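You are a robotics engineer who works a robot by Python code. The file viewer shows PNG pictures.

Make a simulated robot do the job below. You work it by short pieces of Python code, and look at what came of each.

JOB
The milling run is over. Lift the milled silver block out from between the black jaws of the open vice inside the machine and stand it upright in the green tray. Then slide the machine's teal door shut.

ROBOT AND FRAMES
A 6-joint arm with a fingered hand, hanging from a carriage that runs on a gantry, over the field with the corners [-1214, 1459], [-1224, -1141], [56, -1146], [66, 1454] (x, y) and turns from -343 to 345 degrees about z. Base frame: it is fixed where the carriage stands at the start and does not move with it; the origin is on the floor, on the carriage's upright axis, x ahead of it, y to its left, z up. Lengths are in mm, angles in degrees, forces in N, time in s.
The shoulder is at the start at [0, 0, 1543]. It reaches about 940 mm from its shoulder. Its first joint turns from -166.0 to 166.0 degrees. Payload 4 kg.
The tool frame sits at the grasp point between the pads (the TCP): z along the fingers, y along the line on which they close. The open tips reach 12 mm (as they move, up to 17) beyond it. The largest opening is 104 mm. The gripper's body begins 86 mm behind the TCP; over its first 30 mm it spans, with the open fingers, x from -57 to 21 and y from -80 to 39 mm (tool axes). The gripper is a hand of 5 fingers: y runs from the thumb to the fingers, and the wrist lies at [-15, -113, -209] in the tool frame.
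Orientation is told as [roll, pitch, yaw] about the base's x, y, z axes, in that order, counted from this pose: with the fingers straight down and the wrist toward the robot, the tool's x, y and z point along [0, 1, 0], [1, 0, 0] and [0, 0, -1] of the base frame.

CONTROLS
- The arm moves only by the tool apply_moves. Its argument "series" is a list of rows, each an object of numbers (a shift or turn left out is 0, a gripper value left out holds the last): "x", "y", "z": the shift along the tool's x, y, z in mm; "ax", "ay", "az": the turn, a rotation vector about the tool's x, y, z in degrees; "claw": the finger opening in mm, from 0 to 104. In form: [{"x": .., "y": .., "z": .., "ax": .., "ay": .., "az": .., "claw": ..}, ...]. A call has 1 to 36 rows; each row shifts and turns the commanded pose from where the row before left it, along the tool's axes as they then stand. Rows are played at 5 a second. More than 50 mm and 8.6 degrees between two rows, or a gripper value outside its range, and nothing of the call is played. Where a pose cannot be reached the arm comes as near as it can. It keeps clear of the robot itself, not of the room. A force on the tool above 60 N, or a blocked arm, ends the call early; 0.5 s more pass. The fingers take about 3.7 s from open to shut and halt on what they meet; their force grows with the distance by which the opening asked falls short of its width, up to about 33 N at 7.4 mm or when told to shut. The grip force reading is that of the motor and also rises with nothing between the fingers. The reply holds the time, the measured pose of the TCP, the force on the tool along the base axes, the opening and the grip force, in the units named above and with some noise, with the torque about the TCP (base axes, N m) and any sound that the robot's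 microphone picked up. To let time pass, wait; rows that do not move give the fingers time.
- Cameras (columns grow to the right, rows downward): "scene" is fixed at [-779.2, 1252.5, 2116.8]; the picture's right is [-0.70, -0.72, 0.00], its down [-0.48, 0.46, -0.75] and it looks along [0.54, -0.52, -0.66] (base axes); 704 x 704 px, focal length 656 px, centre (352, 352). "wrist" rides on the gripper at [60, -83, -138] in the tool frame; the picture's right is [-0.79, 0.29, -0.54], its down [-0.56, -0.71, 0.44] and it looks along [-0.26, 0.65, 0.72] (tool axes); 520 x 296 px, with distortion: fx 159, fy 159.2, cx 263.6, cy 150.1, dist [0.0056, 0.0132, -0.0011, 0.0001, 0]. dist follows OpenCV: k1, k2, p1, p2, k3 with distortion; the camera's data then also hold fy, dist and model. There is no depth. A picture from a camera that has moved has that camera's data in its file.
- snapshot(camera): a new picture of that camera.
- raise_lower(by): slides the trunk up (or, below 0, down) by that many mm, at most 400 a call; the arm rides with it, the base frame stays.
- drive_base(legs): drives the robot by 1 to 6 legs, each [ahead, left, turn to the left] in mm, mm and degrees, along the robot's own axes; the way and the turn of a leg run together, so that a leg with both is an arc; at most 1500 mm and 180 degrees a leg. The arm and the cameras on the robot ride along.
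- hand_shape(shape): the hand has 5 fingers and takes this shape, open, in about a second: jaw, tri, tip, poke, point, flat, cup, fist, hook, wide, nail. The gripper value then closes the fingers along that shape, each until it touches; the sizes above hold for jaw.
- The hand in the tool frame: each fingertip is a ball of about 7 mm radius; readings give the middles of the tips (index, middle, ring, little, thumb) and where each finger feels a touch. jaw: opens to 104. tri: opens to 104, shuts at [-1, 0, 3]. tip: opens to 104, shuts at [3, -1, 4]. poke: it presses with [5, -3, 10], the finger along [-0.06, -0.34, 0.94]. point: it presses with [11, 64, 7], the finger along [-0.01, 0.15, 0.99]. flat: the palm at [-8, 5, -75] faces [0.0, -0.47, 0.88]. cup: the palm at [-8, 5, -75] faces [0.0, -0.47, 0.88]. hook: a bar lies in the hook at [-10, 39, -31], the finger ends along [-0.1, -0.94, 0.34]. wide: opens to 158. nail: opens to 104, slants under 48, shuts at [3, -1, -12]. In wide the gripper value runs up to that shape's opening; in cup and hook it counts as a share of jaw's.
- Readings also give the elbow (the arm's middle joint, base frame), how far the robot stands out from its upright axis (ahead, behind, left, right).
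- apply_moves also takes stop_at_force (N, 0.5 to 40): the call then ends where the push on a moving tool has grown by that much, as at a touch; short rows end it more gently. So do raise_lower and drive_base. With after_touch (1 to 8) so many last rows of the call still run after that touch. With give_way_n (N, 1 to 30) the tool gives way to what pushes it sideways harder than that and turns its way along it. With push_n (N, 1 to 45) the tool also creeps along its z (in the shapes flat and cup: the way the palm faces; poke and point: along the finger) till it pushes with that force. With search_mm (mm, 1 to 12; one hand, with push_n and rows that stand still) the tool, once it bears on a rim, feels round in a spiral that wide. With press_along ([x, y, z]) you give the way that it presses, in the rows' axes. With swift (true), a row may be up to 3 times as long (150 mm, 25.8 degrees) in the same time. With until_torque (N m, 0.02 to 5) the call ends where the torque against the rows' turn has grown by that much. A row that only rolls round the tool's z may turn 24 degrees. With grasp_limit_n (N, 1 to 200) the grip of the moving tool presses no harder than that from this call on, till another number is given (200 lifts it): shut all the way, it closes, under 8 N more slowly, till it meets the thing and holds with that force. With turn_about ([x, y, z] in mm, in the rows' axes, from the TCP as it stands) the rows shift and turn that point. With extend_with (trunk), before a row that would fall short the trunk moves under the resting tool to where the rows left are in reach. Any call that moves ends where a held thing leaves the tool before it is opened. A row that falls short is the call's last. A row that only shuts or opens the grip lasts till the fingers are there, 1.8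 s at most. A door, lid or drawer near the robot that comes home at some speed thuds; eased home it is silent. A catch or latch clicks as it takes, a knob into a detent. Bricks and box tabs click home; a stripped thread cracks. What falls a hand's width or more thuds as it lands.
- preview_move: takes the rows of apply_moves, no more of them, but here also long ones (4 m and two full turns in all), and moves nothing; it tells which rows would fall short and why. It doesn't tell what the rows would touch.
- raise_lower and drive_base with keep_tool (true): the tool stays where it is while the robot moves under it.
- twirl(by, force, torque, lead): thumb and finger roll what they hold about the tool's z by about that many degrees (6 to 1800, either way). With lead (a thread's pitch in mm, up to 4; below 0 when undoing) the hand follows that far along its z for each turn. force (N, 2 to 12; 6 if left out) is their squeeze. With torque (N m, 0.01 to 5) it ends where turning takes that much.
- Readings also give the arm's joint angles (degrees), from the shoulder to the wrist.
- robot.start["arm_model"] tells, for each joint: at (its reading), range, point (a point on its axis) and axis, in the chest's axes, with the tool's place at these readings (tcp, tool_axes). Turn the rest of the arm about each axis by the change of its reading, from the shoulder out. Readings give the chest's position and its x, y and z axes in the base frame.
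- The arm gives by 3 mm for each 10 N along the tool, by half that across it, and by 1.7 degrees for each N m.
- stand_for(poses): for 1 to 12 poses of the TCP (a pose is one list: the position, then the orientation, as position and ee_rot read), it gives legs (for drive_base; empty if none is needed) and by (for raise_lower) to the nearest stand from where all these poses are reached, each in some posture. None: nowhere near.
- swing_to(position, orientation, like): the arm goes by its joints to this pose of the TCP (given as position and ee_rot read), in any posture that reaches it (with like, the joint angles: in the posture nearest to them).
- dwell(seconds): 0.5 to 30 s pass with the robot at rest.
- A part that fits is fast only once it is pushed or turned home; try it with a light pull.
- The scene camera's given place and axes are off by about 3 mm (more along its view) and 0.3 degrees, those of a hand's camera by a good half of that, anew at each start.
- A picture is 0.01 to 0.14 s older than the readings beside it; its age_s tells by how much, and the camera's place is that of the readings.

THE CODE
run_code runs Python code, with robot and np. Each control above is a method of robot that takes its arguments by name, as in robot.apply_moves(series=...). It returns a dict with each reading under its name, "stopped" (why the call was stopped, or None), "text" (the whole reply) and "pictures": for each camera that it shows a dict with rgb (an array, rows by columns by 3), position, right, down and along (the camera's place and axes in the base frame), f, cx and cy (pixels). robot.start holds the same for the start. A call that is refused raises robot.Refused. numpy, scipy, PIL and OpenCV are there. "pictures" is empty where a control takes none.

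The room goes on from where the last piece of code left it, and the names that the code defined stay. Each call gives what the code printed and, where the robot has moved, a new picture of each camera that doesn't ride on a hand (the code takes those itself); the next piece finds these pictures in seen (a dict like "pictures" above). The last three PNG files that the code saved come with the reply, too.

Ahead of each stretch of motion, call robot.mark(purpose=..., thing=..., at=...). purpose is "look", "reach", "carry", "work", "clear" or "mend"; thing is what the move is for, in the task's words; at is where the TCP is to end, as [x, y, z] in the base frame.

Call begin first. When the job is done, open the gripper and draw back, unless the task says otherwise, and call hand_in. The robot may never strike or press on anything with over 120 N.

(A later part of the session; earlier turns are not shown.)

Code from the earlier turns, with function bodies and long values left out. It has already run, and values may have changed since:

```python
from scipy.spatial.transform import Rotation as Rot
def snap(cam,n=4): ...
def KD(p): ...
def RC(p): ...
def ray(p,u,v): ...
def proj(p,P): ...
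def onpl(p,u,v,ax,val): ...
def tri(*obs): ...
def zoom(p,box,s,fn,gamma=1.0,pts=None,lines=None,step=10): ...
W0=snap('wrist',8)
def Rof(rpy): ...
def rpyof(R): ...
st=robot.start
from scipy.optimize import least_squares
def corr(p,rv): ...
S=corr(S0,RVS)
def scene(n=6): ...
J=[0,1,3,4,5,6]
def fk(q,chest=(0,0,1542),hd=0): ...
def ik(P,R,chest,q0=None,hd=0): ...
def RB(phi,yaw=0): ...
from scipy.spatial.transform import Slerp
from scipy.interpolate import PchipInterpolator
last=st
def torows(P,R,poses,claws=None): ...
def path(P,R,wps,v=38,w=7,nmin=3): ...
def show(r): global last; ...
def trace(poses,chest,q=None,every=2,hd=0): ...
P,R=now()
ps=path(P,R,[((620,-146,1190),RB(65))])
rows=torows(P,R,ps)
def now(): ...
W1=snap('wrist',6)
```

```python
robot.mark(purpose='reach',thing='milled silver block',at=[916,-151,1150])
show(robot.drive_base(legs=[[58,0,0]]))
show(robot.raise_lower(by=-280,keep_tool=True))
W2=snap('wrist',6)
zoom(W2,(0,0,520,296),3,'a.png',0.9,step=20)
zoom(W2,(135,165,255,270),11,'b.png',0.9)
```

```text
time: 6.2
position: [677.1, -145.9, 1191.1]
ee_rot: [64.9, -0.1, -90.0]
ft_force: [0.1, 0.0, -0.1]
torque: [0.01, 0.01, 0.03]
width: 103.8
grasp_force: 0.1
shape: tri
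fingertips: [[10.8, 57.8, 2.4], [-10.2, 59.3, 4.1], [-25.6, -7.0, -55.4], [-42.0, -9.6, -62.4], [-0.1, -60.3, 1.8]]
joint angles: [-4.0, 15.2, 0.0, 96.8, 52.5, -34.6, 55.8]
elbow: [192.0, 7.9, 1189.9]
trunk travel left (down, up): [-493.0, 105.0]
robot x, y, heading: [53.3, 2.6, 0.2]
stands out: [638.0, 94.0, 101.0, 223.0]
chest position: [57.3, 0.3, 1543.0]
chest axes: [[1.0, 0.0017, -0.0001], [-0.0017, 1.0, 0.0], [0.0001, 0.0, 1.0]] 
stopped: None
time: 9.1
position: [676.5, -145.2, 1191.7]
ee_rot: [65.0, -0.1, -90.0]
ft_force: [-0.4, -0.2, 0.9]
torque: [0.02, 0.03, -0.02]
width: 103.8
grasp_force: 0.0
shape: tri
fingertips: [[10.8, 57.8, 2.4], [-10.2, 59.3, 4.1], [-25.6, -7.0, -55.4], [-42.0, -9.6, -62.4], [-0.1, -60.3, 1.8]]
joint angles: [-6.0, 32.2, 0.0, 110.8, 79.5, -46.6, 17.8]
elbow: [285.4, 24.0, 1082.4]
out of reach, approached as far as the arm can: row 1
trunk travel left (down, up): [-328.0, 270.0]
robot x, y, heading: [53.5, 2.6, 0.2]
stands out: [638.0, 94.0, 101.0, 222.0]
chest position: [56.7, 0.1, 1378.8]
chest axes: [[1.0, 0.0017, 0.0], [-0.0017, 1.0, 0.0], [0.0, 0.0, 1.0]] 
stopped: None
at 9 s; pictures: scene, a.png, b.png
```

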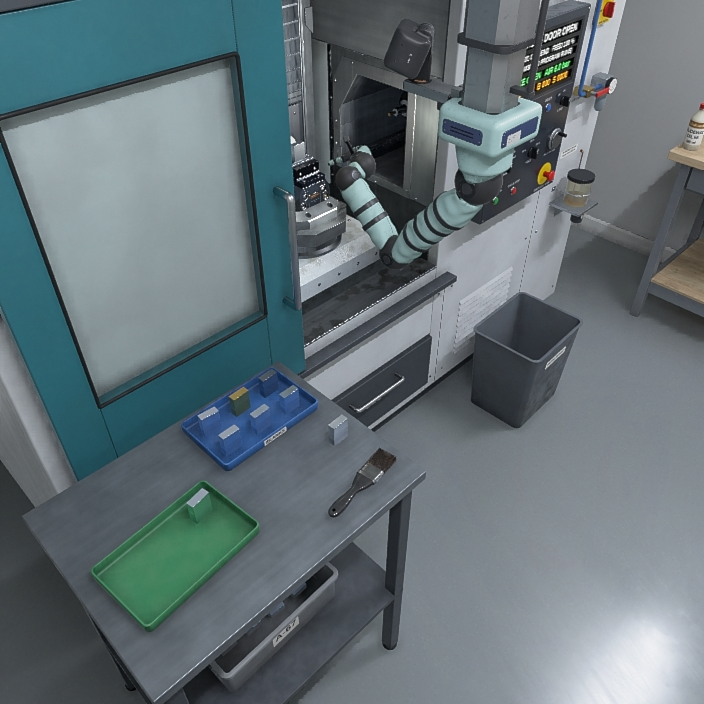

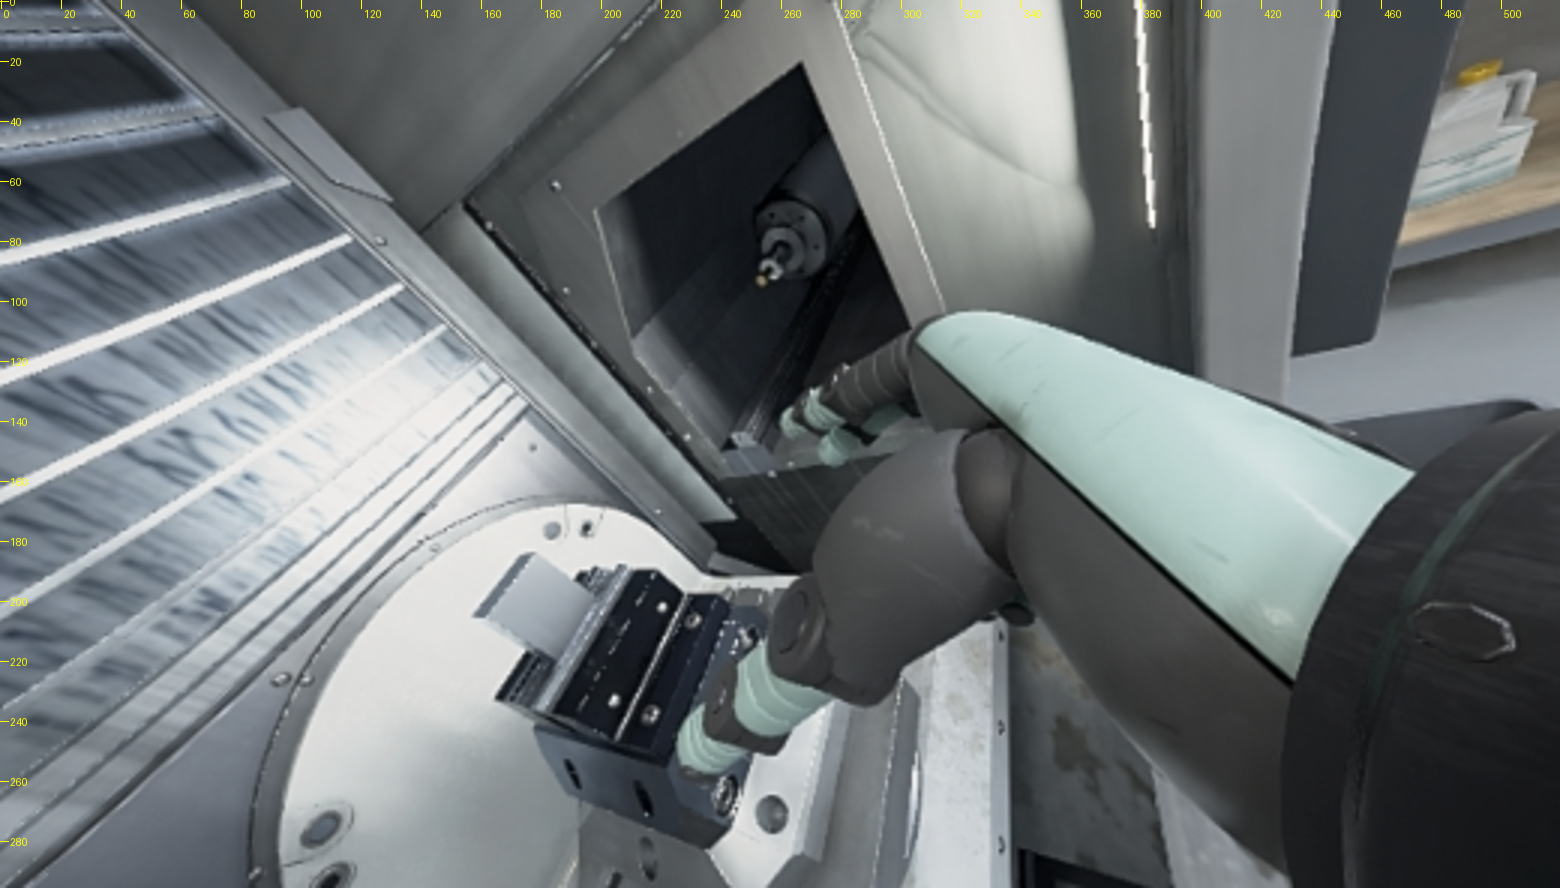

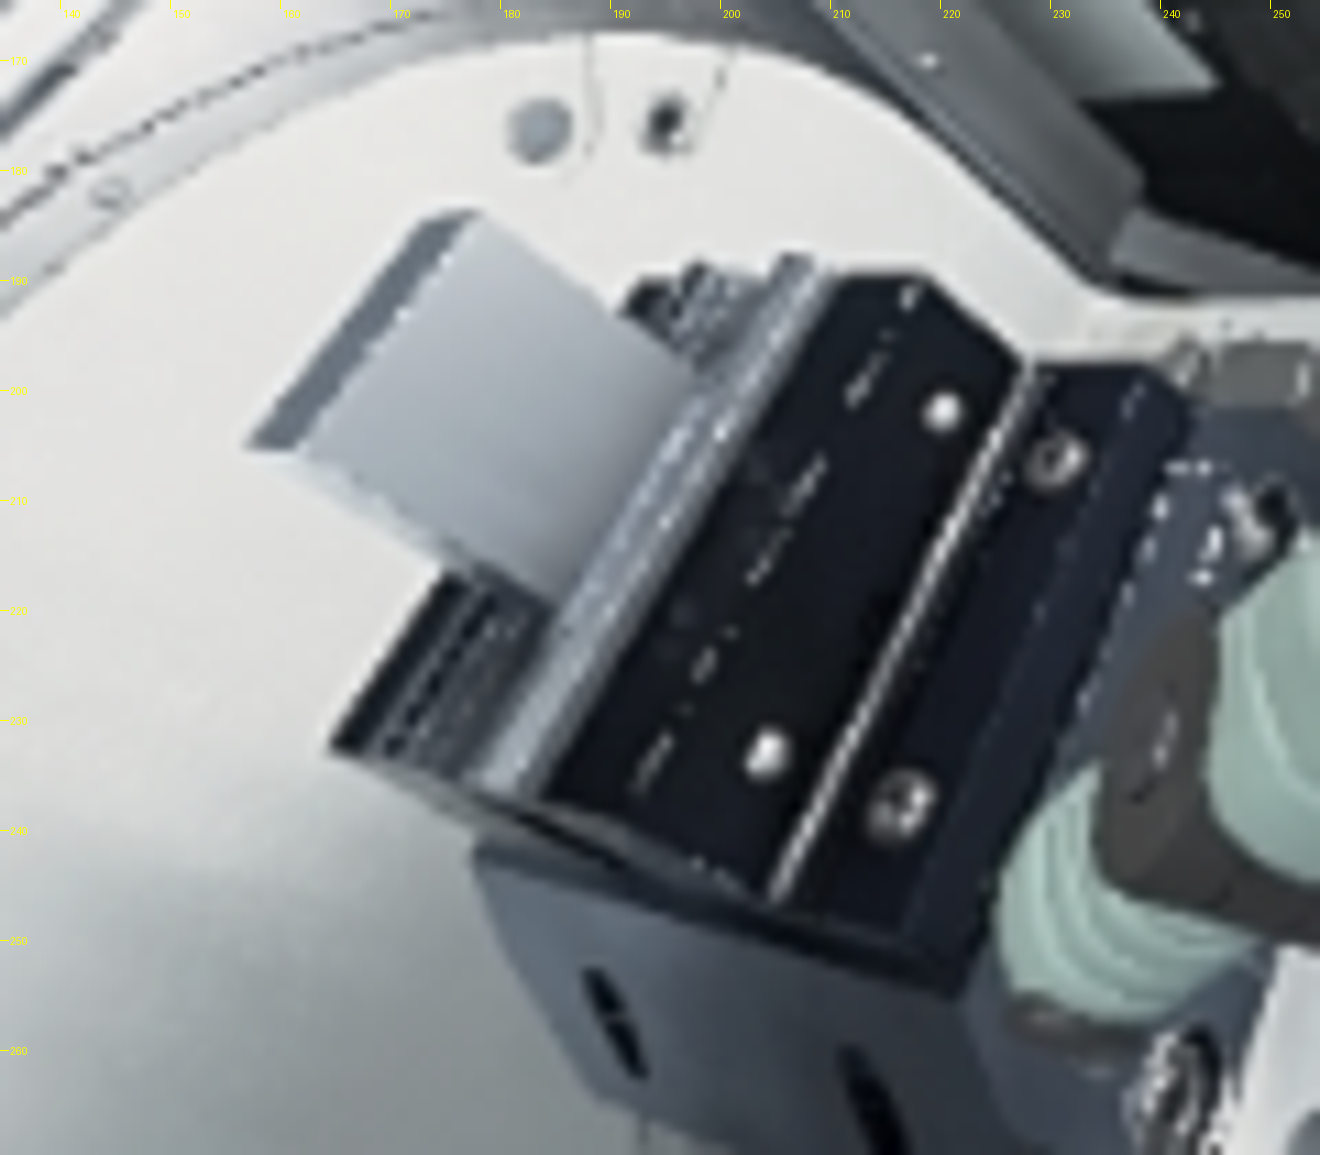

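```python
def boxc(b):
    x,y,zt,yaw,t,wd=b[:6]; Rz=Rot.from_euler('z',yaw,degrees=True).as_matrix()
    return {k:np.array([x,y,zt])+Rz@np.array([sx*t/2,sy*wd/2,0]) for k,(sx,sy) in dict(FL=(-1,1),FR=(-1,-1),BL=(1,1),BR=(1,-1)).items()}
def boxl(b,h=60):
    c=boxc(b);o=['FL','FR','BR','BL'];d=np.array([0,0,h])
    return [(c[o[i]],c[o[(i+1)%4]]) for i in range(4)]+[(c[k],c[k]-d) for k in o]+[(c[o[i]]-d,c[o[(i+1)%4]]-d) for i in range(4)]
obs=[(S,'FL',293.5,145.5),(S,'FR',303.7,141.5),(W0,'FL',455,73),(W0,'BL',452.3,70.2),
(W1,'BL',142.8,204.3),(W1,'FL',146.5,204.5),(W1,'FR',162.7,185.1),(W1,'BR',159,185.3),
(W2,'BL',156.6,205.2),(W2,'FL',161.3,205.6),(W2,'FR',178,183.6),(W2,'BR',173.2,183.9)]
def fitb(obs,b0):
    r=least_squares(lambda b:np.concatenate([proj(p,boxc(b)[k])[0]-[u,v] for p,k,u,v in obs]),b0); print(r.x,r.fun); return r.x
B=fitb(obs,[918,-150,1165,0,20,50])
for cz in (1379,1340,1300,1270):
    print(cz,[ (ik(np.array([B[0]-2.5,B[1],z]),RB(65),(57,0,cz),[0,60,0,40,45,-30,60])) for z in (1150,1180)])
```

```text
[ 920.35 -150.64 1165.8    -0.79   19.18   47.09] [-0.35 -1.29 -0.15 -1.2   0.52 -0.39 -0.4  -0.45 -0.03  0.37  0.18  0.5   0.57  0.21  0.25  0.24  0.28 -0.27  0.32 -0.28  0.12  0.3   0.13  0.29]
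1379 [(array([ -1.21,  66.06,   0.  ,  24.2 ,  41.02, -19.93,  74.14]), np.float64(2.969898780443998e-13)), (array([ -1.37,  65.77,   0.  ,  30.49,  42.81, -24.38,  69.81]), np.float64(2.529703726044443e-13))]
1340 [(array([ -1.42,  65.97,   0.  ,  31.74,  43.32, -25.45,  68.71]), np.float64(3.49145199353101e-13)), (array([ -1.56,  67.22,   0.  ,  34.73,  44.97, -28.47,  65.38]), np.float64(3.9600986919813537e-13))]
1300 [(array([ -1.6 ,  67.79,   0.  ,  35.4 ,  45.5 , -29.33,  64.37]), np.float64(3.2383295747714287e-13)), (array([ -1.72,  69.87,   0.  ,  36.6 ,  47.03, -31.58,  61.59]), np.float64(1.251293556004599e-12))]
1270 [(array([ -1.72,  69.87,   0.  ,  36.6 ,  47.03, -31.58,  61.59]), np.float64(1.251293556004599e-12)), (array([ -1.83,  72.44,   0.  ,  36.73,  48.42, -33.37,  59.2 ]), np.float64(5.115995088083592e-13))]
at 9 s; pictures: none, as the robot has not moved
```

```python
print('jaw corner',tri((W1,162,233),(W2,177.5,236),(W0,418,87)))
print('rear jaw',tri((W1,151,230),(W2,164.2,233),(W0,408,77.3)))
P,R=now()
print(robot.preview_move(series=torows(P,R,path(P,R,[((878,-151,1168),RB(65)),((918,-151,1151),RB(65))])))['text'])
ps=path(P,R,[((878,-151,1168),RB(65))],v=30)
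show(robot.apply_moves(series=torows(P,R,ps,[80]*len(ps))))
W3=snap('wrist',6)
zoom(W3,(0,0,520,296),3,'a.png',0.9,step=20,lines=boxl(B))
zoom(W3,(180,130,310,260),9,'b.png',0.9)
```

```text
jaw corner (array([ 899.58,  -97.41, 1107.11]), array([1.68, 2.69, 4.36]))
rear jaw (array([ 967.82,  -97.89, 1100.2 ]), array([0.72, 0.88, 0.9 ]))
every row is in reach
fingertips at the last pose, as now bent (base frame): [[926.0, -210.0, 1158.0], [918.0, -211.0, 1139.0], [857.0, -145.0, 1149.0], [844.0, -141.0, 1138.0], [920.0, -92.0, 1149.0]]
time: 11.4
position: [878.0, -152.2, 1166.7]
ee_rot: [65.0, -0.1, -90.1]
ft_force: [-0.1, 0.0, 0.7]
torque: [0.02, -0.02, 0.04]
width: 78.8
grasp_force: 0.1
shape: tri
fingertips: [[9.7, 46.4, 4.6], [-9.1, 47.2, 3.6], [-25.6, -7.0, -55.4], [-41.7, -8.8, -61.8], [0.0, -47.5, 3.1]]
joint angles: [-1.6, 54.5, 0.0, 52.3, 47.3, -31.8, 61.2]
elbow: [382.6, 12.7, 1193.6]
joints allow a turn about the tool's z of: [70.0, -130.0]
trunk travel left (down, up): [-328.0, 270.0]
robot x, y, heading: [53.5, 2.6, 0.2]
stands out: [840.0, 94.0, 101.0, 226.0]
chest position: [56.6, 0.1, 1378.9]
chest axes: [[1.0, 0.0017, -0.0001], [-0.0017, 1.0, 0.0], [0.0001, 0.0, 1.0]] 
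stopped: None
at 11 s; pictures: scene, a.png, b.png
```

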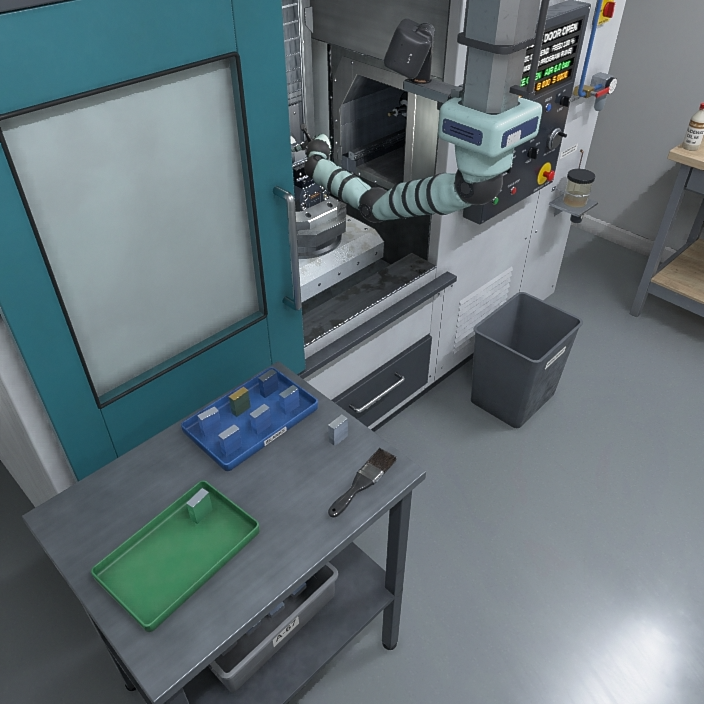

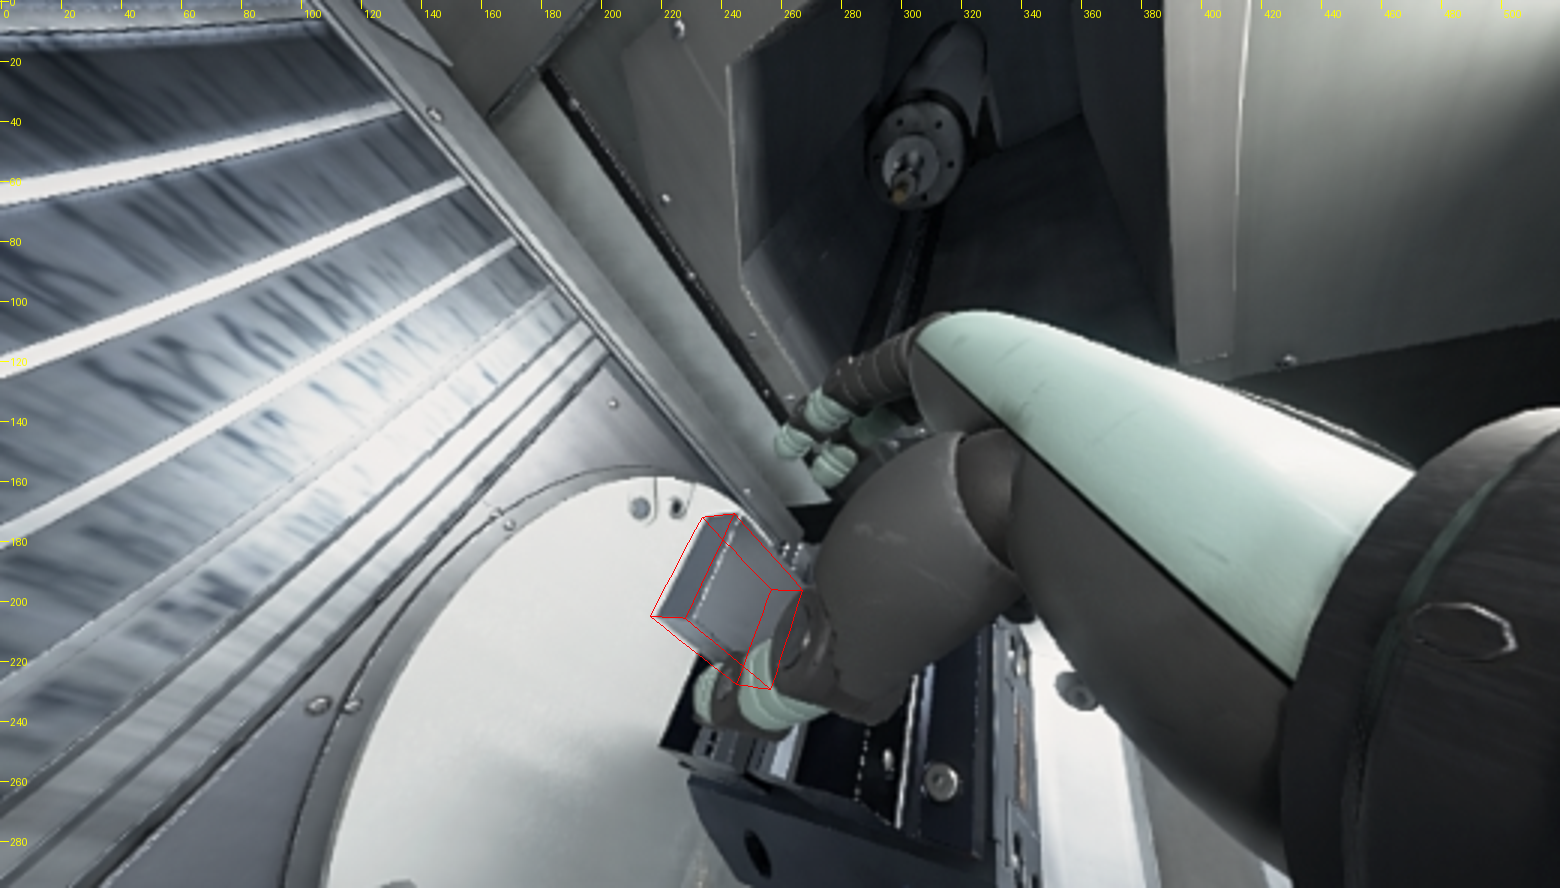

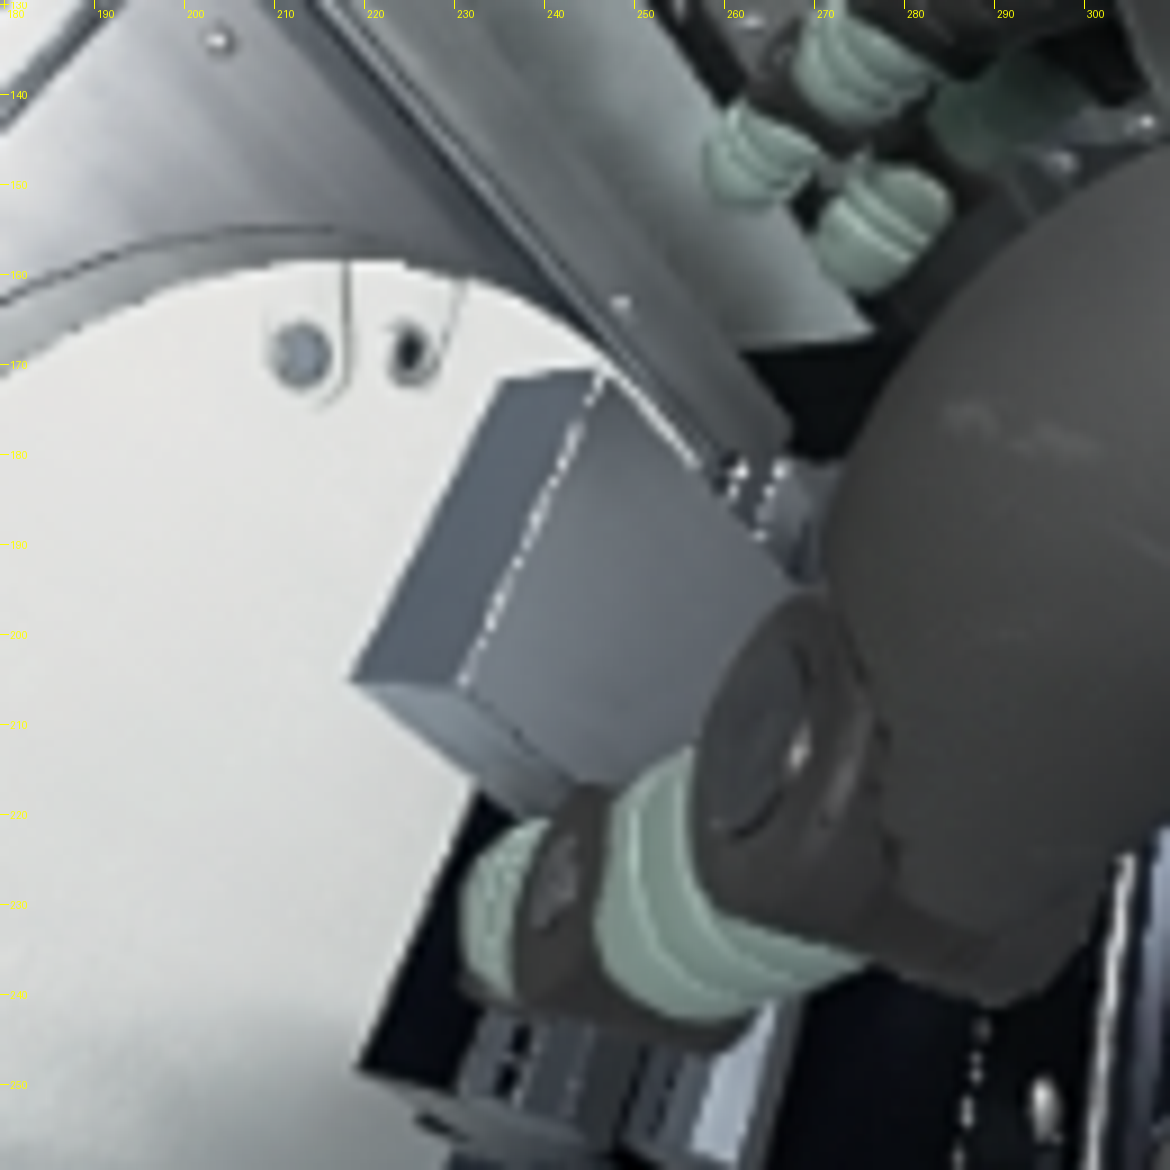

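```python
obs3=obs+[(W3,'BL',218.2,205.1),(W3,'FL',230.7,205.8),(W3,'FR',246.9,170.1),(W3,'BR',235.1,171.8)]
B1=fitb(obs3,B)
def corrw(p,x):
    q=corr(p,x[:3]); q['position']=p['position']+RC(p)@x[3:6]; return q
feat={'holeA':[(W1,175.2,177.1),(W2,183.6,176.4),(W3,212.9,169.0)],
'holeB':[(W1,186.5,176.5),(W2,195,175.6),(W3,225,168.6)],
'scr':[(W1,210.8,170.9),(W2,218.9,170),(W3,248.6,163.1)],
'screwL':[(S,300,173.5),(W0,412.3,102.3),(W1,186.6,230),(W2,204.2,232.9),(W3,295.5,253)],
'screwR':[(S,314,167.6),(W0,425.8,117),(W1,203.6,201.5),(W2,220.3,201.9)],
'bolt':[(W1,198,234.5),(W2,216.3,237.8),(W3,313,260)]}
tips3=np.array(last['position'])+np.array(last['fingertips'])@Rof(last['ee_rot']).T
print(proj(W3,tips3))
F0=np.concatenate([tri(*v)[0] for v in feat.values()])
def res(x):
    c=lambda p: corr(p,x[12:15]) if p is S else corrw(p,x[6:12])
    e=[(proj(c(p),boxc(x[:6])[k])[0]-[u,v])*(0.5 if (p is S or p is W0) else 1) for p,k,u,v in obs3]
    for i,v in enumerate(feat.values()):
        e+=[proj(c(p),x[15+3*i:18+3*i])[0]-[u,w] for p,u,w in v]
    return np.r_[np.concatenate(e)/0.35,x[6:9]/0.005,x[9:12]/1.5,x[12:15]/0.001]
r=least_squares(res,np.r_[B1,np.zeros(9),F0],x_scale='jac')
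B2=r.x[:6];XW=r.x[6:12]
print(B2,np.degrees(XW[:3]),XW[3:],np.degrees(r.x[12:15]),np.sqrt(np.diag(np.linalg.inv(r.jac.T@r.jac)))[:6],r.cost)
print(proj(corrw(W3,XW),tips3))
print('rear jaw corner',tri((corrw(W1,XW),151,230),(corrw(W2,XW),164.2,233),(corrw(W3,XW),219,248.3),(corrw(W0,XW),408,77.3)))
print('front jaw top',tri((corrw(W1,XW),162,233),(corrw(W2,XW),177.5,236),(corrw(W3,XW),257.3,254.3)))
```

```text
[ 916.99 -150.1  1166.28   -0.68   19.57   47.09] [ 0.21 -1.06  0.39 -0.99  1.44 -0.13  0.37 -0.28  0.2   0.54  0.55  0.68  1.    0.23  0.55  0.28  0.64 -0.07  0.85 -0.09  0.7   0.3   0.55  0.32 -0.62  0.13
 -0.78  0.12 -0.62  0.54 -0.19  0.05]
[[262.94 149.68]
 [275.12 157.09]
 [317.46 187.55]
 [337.52 197.26]
 [241.6  230.46]]
[ 913.84 -148.44 1166.13   -0.23   19.19   46.65] [-0.1   0.15 -0.11] [ 0.51  1.19 -0.16] [0.04 0.04 0.02] [1.65 1.22 1.15 0.6  0.52 0.38] 9.593239614215927
[[262.12 148.45]
 [274.28 155.9 ]
 [316.22 185.83]
 [336.16 195.5 ]
 [240.49 228.64]]
rear jaw corner (array([ 962.48,  -96.75, 1100.61]), array([0.36, 1.21, 1.06, 0.78]))
front jaw top (array([ 895.4 ,  -96.18, 1108.79]), array([1.54, 1.84, 3.04]))
at 11 s; pictures: none, as the robot has not moved
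```

```python
robot.mark(purpose='reach',thing='milled silver block',at=[912,-149,1151])
P,R=now()
ps=path(P,R,[((912,-149.2,1151.5),RB(65))],v=15)
show(robot.apply_moves(series=torows(P,R,ps,[66]*len(ps)),stop_at_force=6))
W4=snap('wrist',6)
def tipsb(): return np.array(last['position'])+np.array(last['fingertips'])@Rof(last['ee_rot']).T
print(tipsb())
zoom(corrw(W4,XW),(200,120,330,250),9,'b.png',0.7,lines=boxl(B2),pts=tipsb())
```

```text
time: 13.3
position: [911.5, -149.0, 1151.4]
ee_rot: [65.0, -0.1, -90.1]
ft_force: [0.3, -0.1, 0.1]
torque: [0.0, 0.01, -0.03]
width: 65.7
grasp_force: 0.0
shape: tri
fingertips: [[9.3, 40.4, 3.7], [-10.3, 39.5, 2.5], [-26.0, -7.5, -56.3], [-41.7, -8.8, -61.8], [-0.8, -41.0, 3.2]]
joint angles: [-1.4, 63.6, 0.0, 29.8, 42.2, -22.3, 71.9]
elbow: [407.8, 9.9, 1245.5]
joints allow a turn about the tool's z of: [20.0, -100.0]
trunk travel left (down, up): [-328.0, 270.0]
robot x, y, heading: [53.5, 2.6, 0.2]
stands out: [874.0, 94.0, 101.0, 221.0]
chest position: [56.8, 0.1, 1378.9]
chest axes: [[1.0, 0.0017, 0.0001], [-0.0017, 1.0, 0.0], [-0.0001, 0.0, 1.0]] 
stopped: None
[[ 918.71 -189.4  1158.34]
 [ 909.34 -188.51 1141.08]
 [ 849.5  -141.39 1151.62]
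 [ 837.88 -140.09 1139.71]
 [ 914.13 -108.01 1149.25]]
at 13 s; pictures: scene, b.png
```

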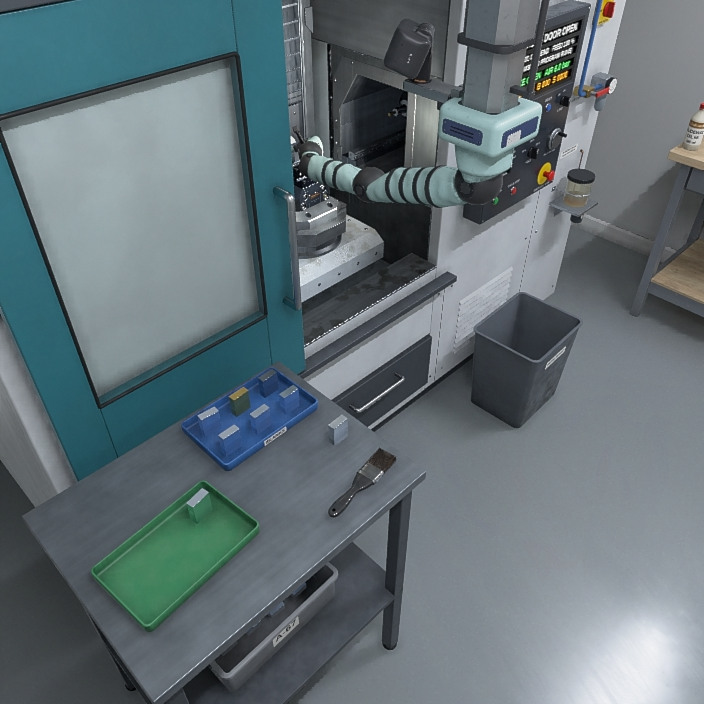

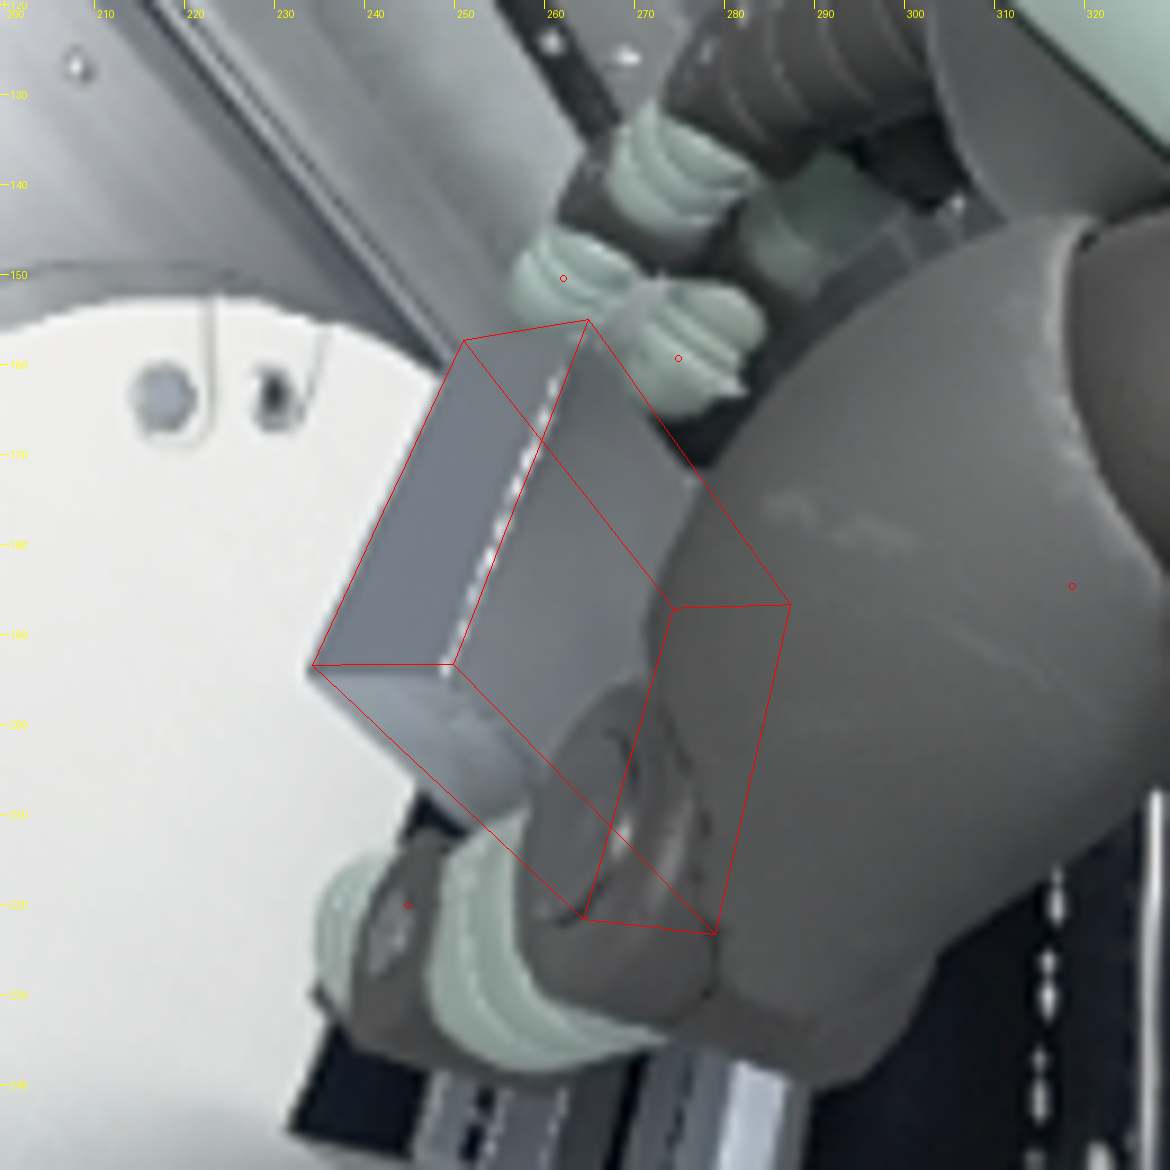

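```python
P,R=now()
rows=torows(P,R,[(P+[1.3,0,-0.6],R)],[52])+[{'claw':44},{'claw':36},{},{}]
show(robot.apply_moves(series=rows,grasp_limit_n=16))
W5=snap('wrist',6)
print(tipsb())
zoom(corrw(W5,XW),(200,120,330,250),9,'b.png',0.7,lines=boxl(B2),pts=tipsb())
```

```text
time: 15.1
position: [913.9, -150.2, 1149.9]
ee_rot: [64.9, -0.1, -90.1]
ft_force: [-0.5, -0.2, 0.5]
mean force: [-0.11, -0.24, -0.2]
torque: [0.0, 0.01, 0.02]
width: 41.0
grasp_force: 15.3
shape: tri
fingertips: [[8.4, 28.1, 3.7], [-9.2, 27.7, 4.3], [-27.2, -5.9, -64.0], [-41.8, -9.3, -68.2], [0.2, -29.1, 2.9]]
touch: [[8.1, 24.4, 4.3], [-10.0, 23.5, 4.7], -, -, [-0.2, -23.7, 2.4]]
joint angles: [-1.4, 64.2, 0.0, 28.3, 41.9, -21.6, 72.5]
elbow: [410.8, 9.6, 1250.6]
joints allow a turn about the tool's z of: [10.0, -100.0]
trunk travel left (down, up): [-328.0, 270.0]
robot x, y, heading: [53.5, 2.6, 0.2]
stands out: [876.0, 94.0, 101.0, 214.0]
chest position: [56.7, -0.0, 1378.9]
chest axes: [[1.0, 0.0017, 0.0], [-0.0017, 1.0, -0.0001], [0.0, 0.0001, 1.0]] 
stopped: None
[[ 920.76 -178.3  1155.99]
 [ 913.84 -177.92 1139.79]
 [ 844.42 -144.17 1152.41]
 [ 834.42 -140.78 1140.96]
 [ 916.66 -121.11 1148.8 ]]
at 15 s; pictures: scene, b.png
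```

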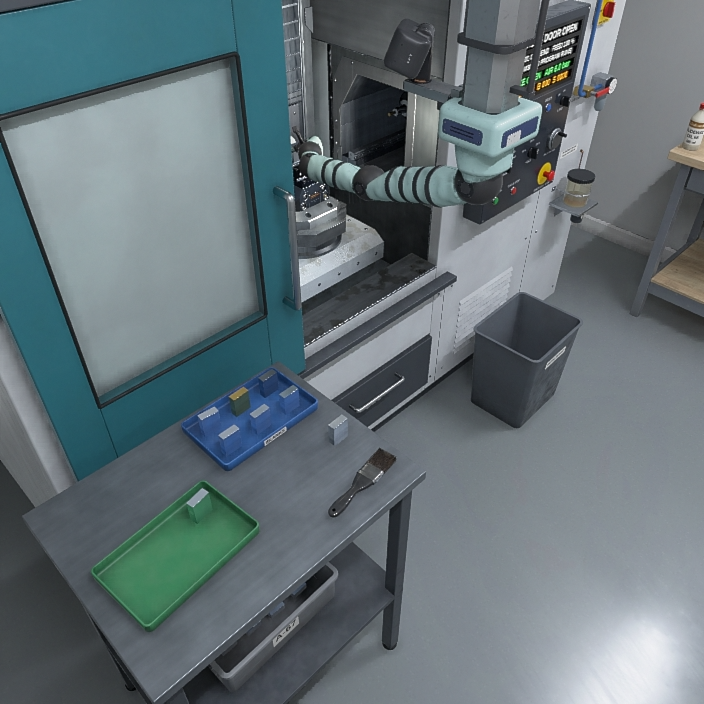

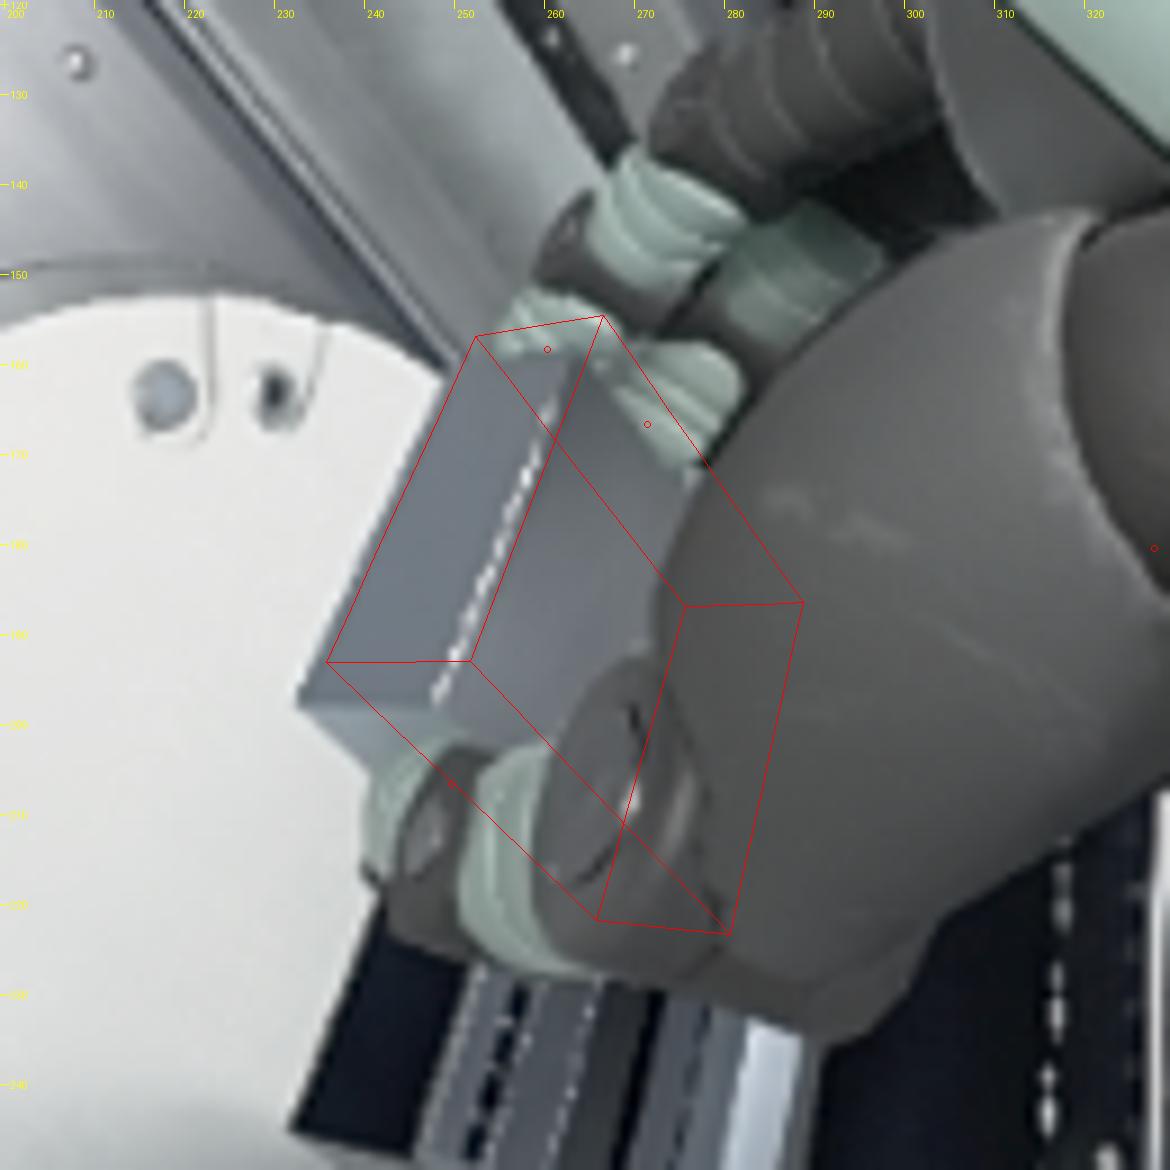

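```python
P,R=now(); PG,RGR=P.copy(),R.copy()
robot.mark(purpose='carry',thing='milled silver block',at=[40,980,902])
ps=[(P+[0,0,z],R) for z in (3,8,14,21,28,35,42)]
show(robot.apply_moves(series=torows(P,R,ps),stop_at_force=10))
W6=snap('wrist',6)
zoom(W6,(200,120,330,250),9,'b.png',0.7)
S6=scene()
zoom(S6,(270,100,360,210),10,'a.png',0.8)
```

```text
time: 17.4
position: [913.5, -149.3, 1191.2]
ee_rot: [64.9, -0.1, -90.0]
ft_force: [-0.4, -0.3, -1.1]
torque: [0.0, 0.04, 0.02]
width: 40.5
grasp_force: 15.6
shape: tri
fingertips: [[8.4, 28.1, 3.7], [-9.2, 27.7, 4.3], [-27.0, -4.1, -64.7], [-43.3, -7.2, -71.3], [1.1, -29.2, 3.4]]
touch: [[8.5, 23.5, 3.8], [-10.2, 23.1, 4.2], -, -, [0.6, -24.7, 2.9]]
joint angles: [-1.6, 64.7, 0.0, 35.1, 44.4, -27.0, 67.0]
elbow: [413.6, 10.4, 1252.6]
joints allow a turn about the tool's z of: [20.0, -110.0]
trunk travel left (down, up): [-328.0, 270.0]
robot x, y, heading: [53.5, 2.6, 0.2]
stands out: [875.0, 94.0, 101.0, 214.0]
chest position: [56.7, 0.1, 1378.9]
chest axes: [[1.0, 0.0017, 0.0], [-0.0017, 1.0, 0.0], [0.0, 0.0, 1.0]] 
stopped: None
at 17 s; pictures: scene, b.png, a.png
```

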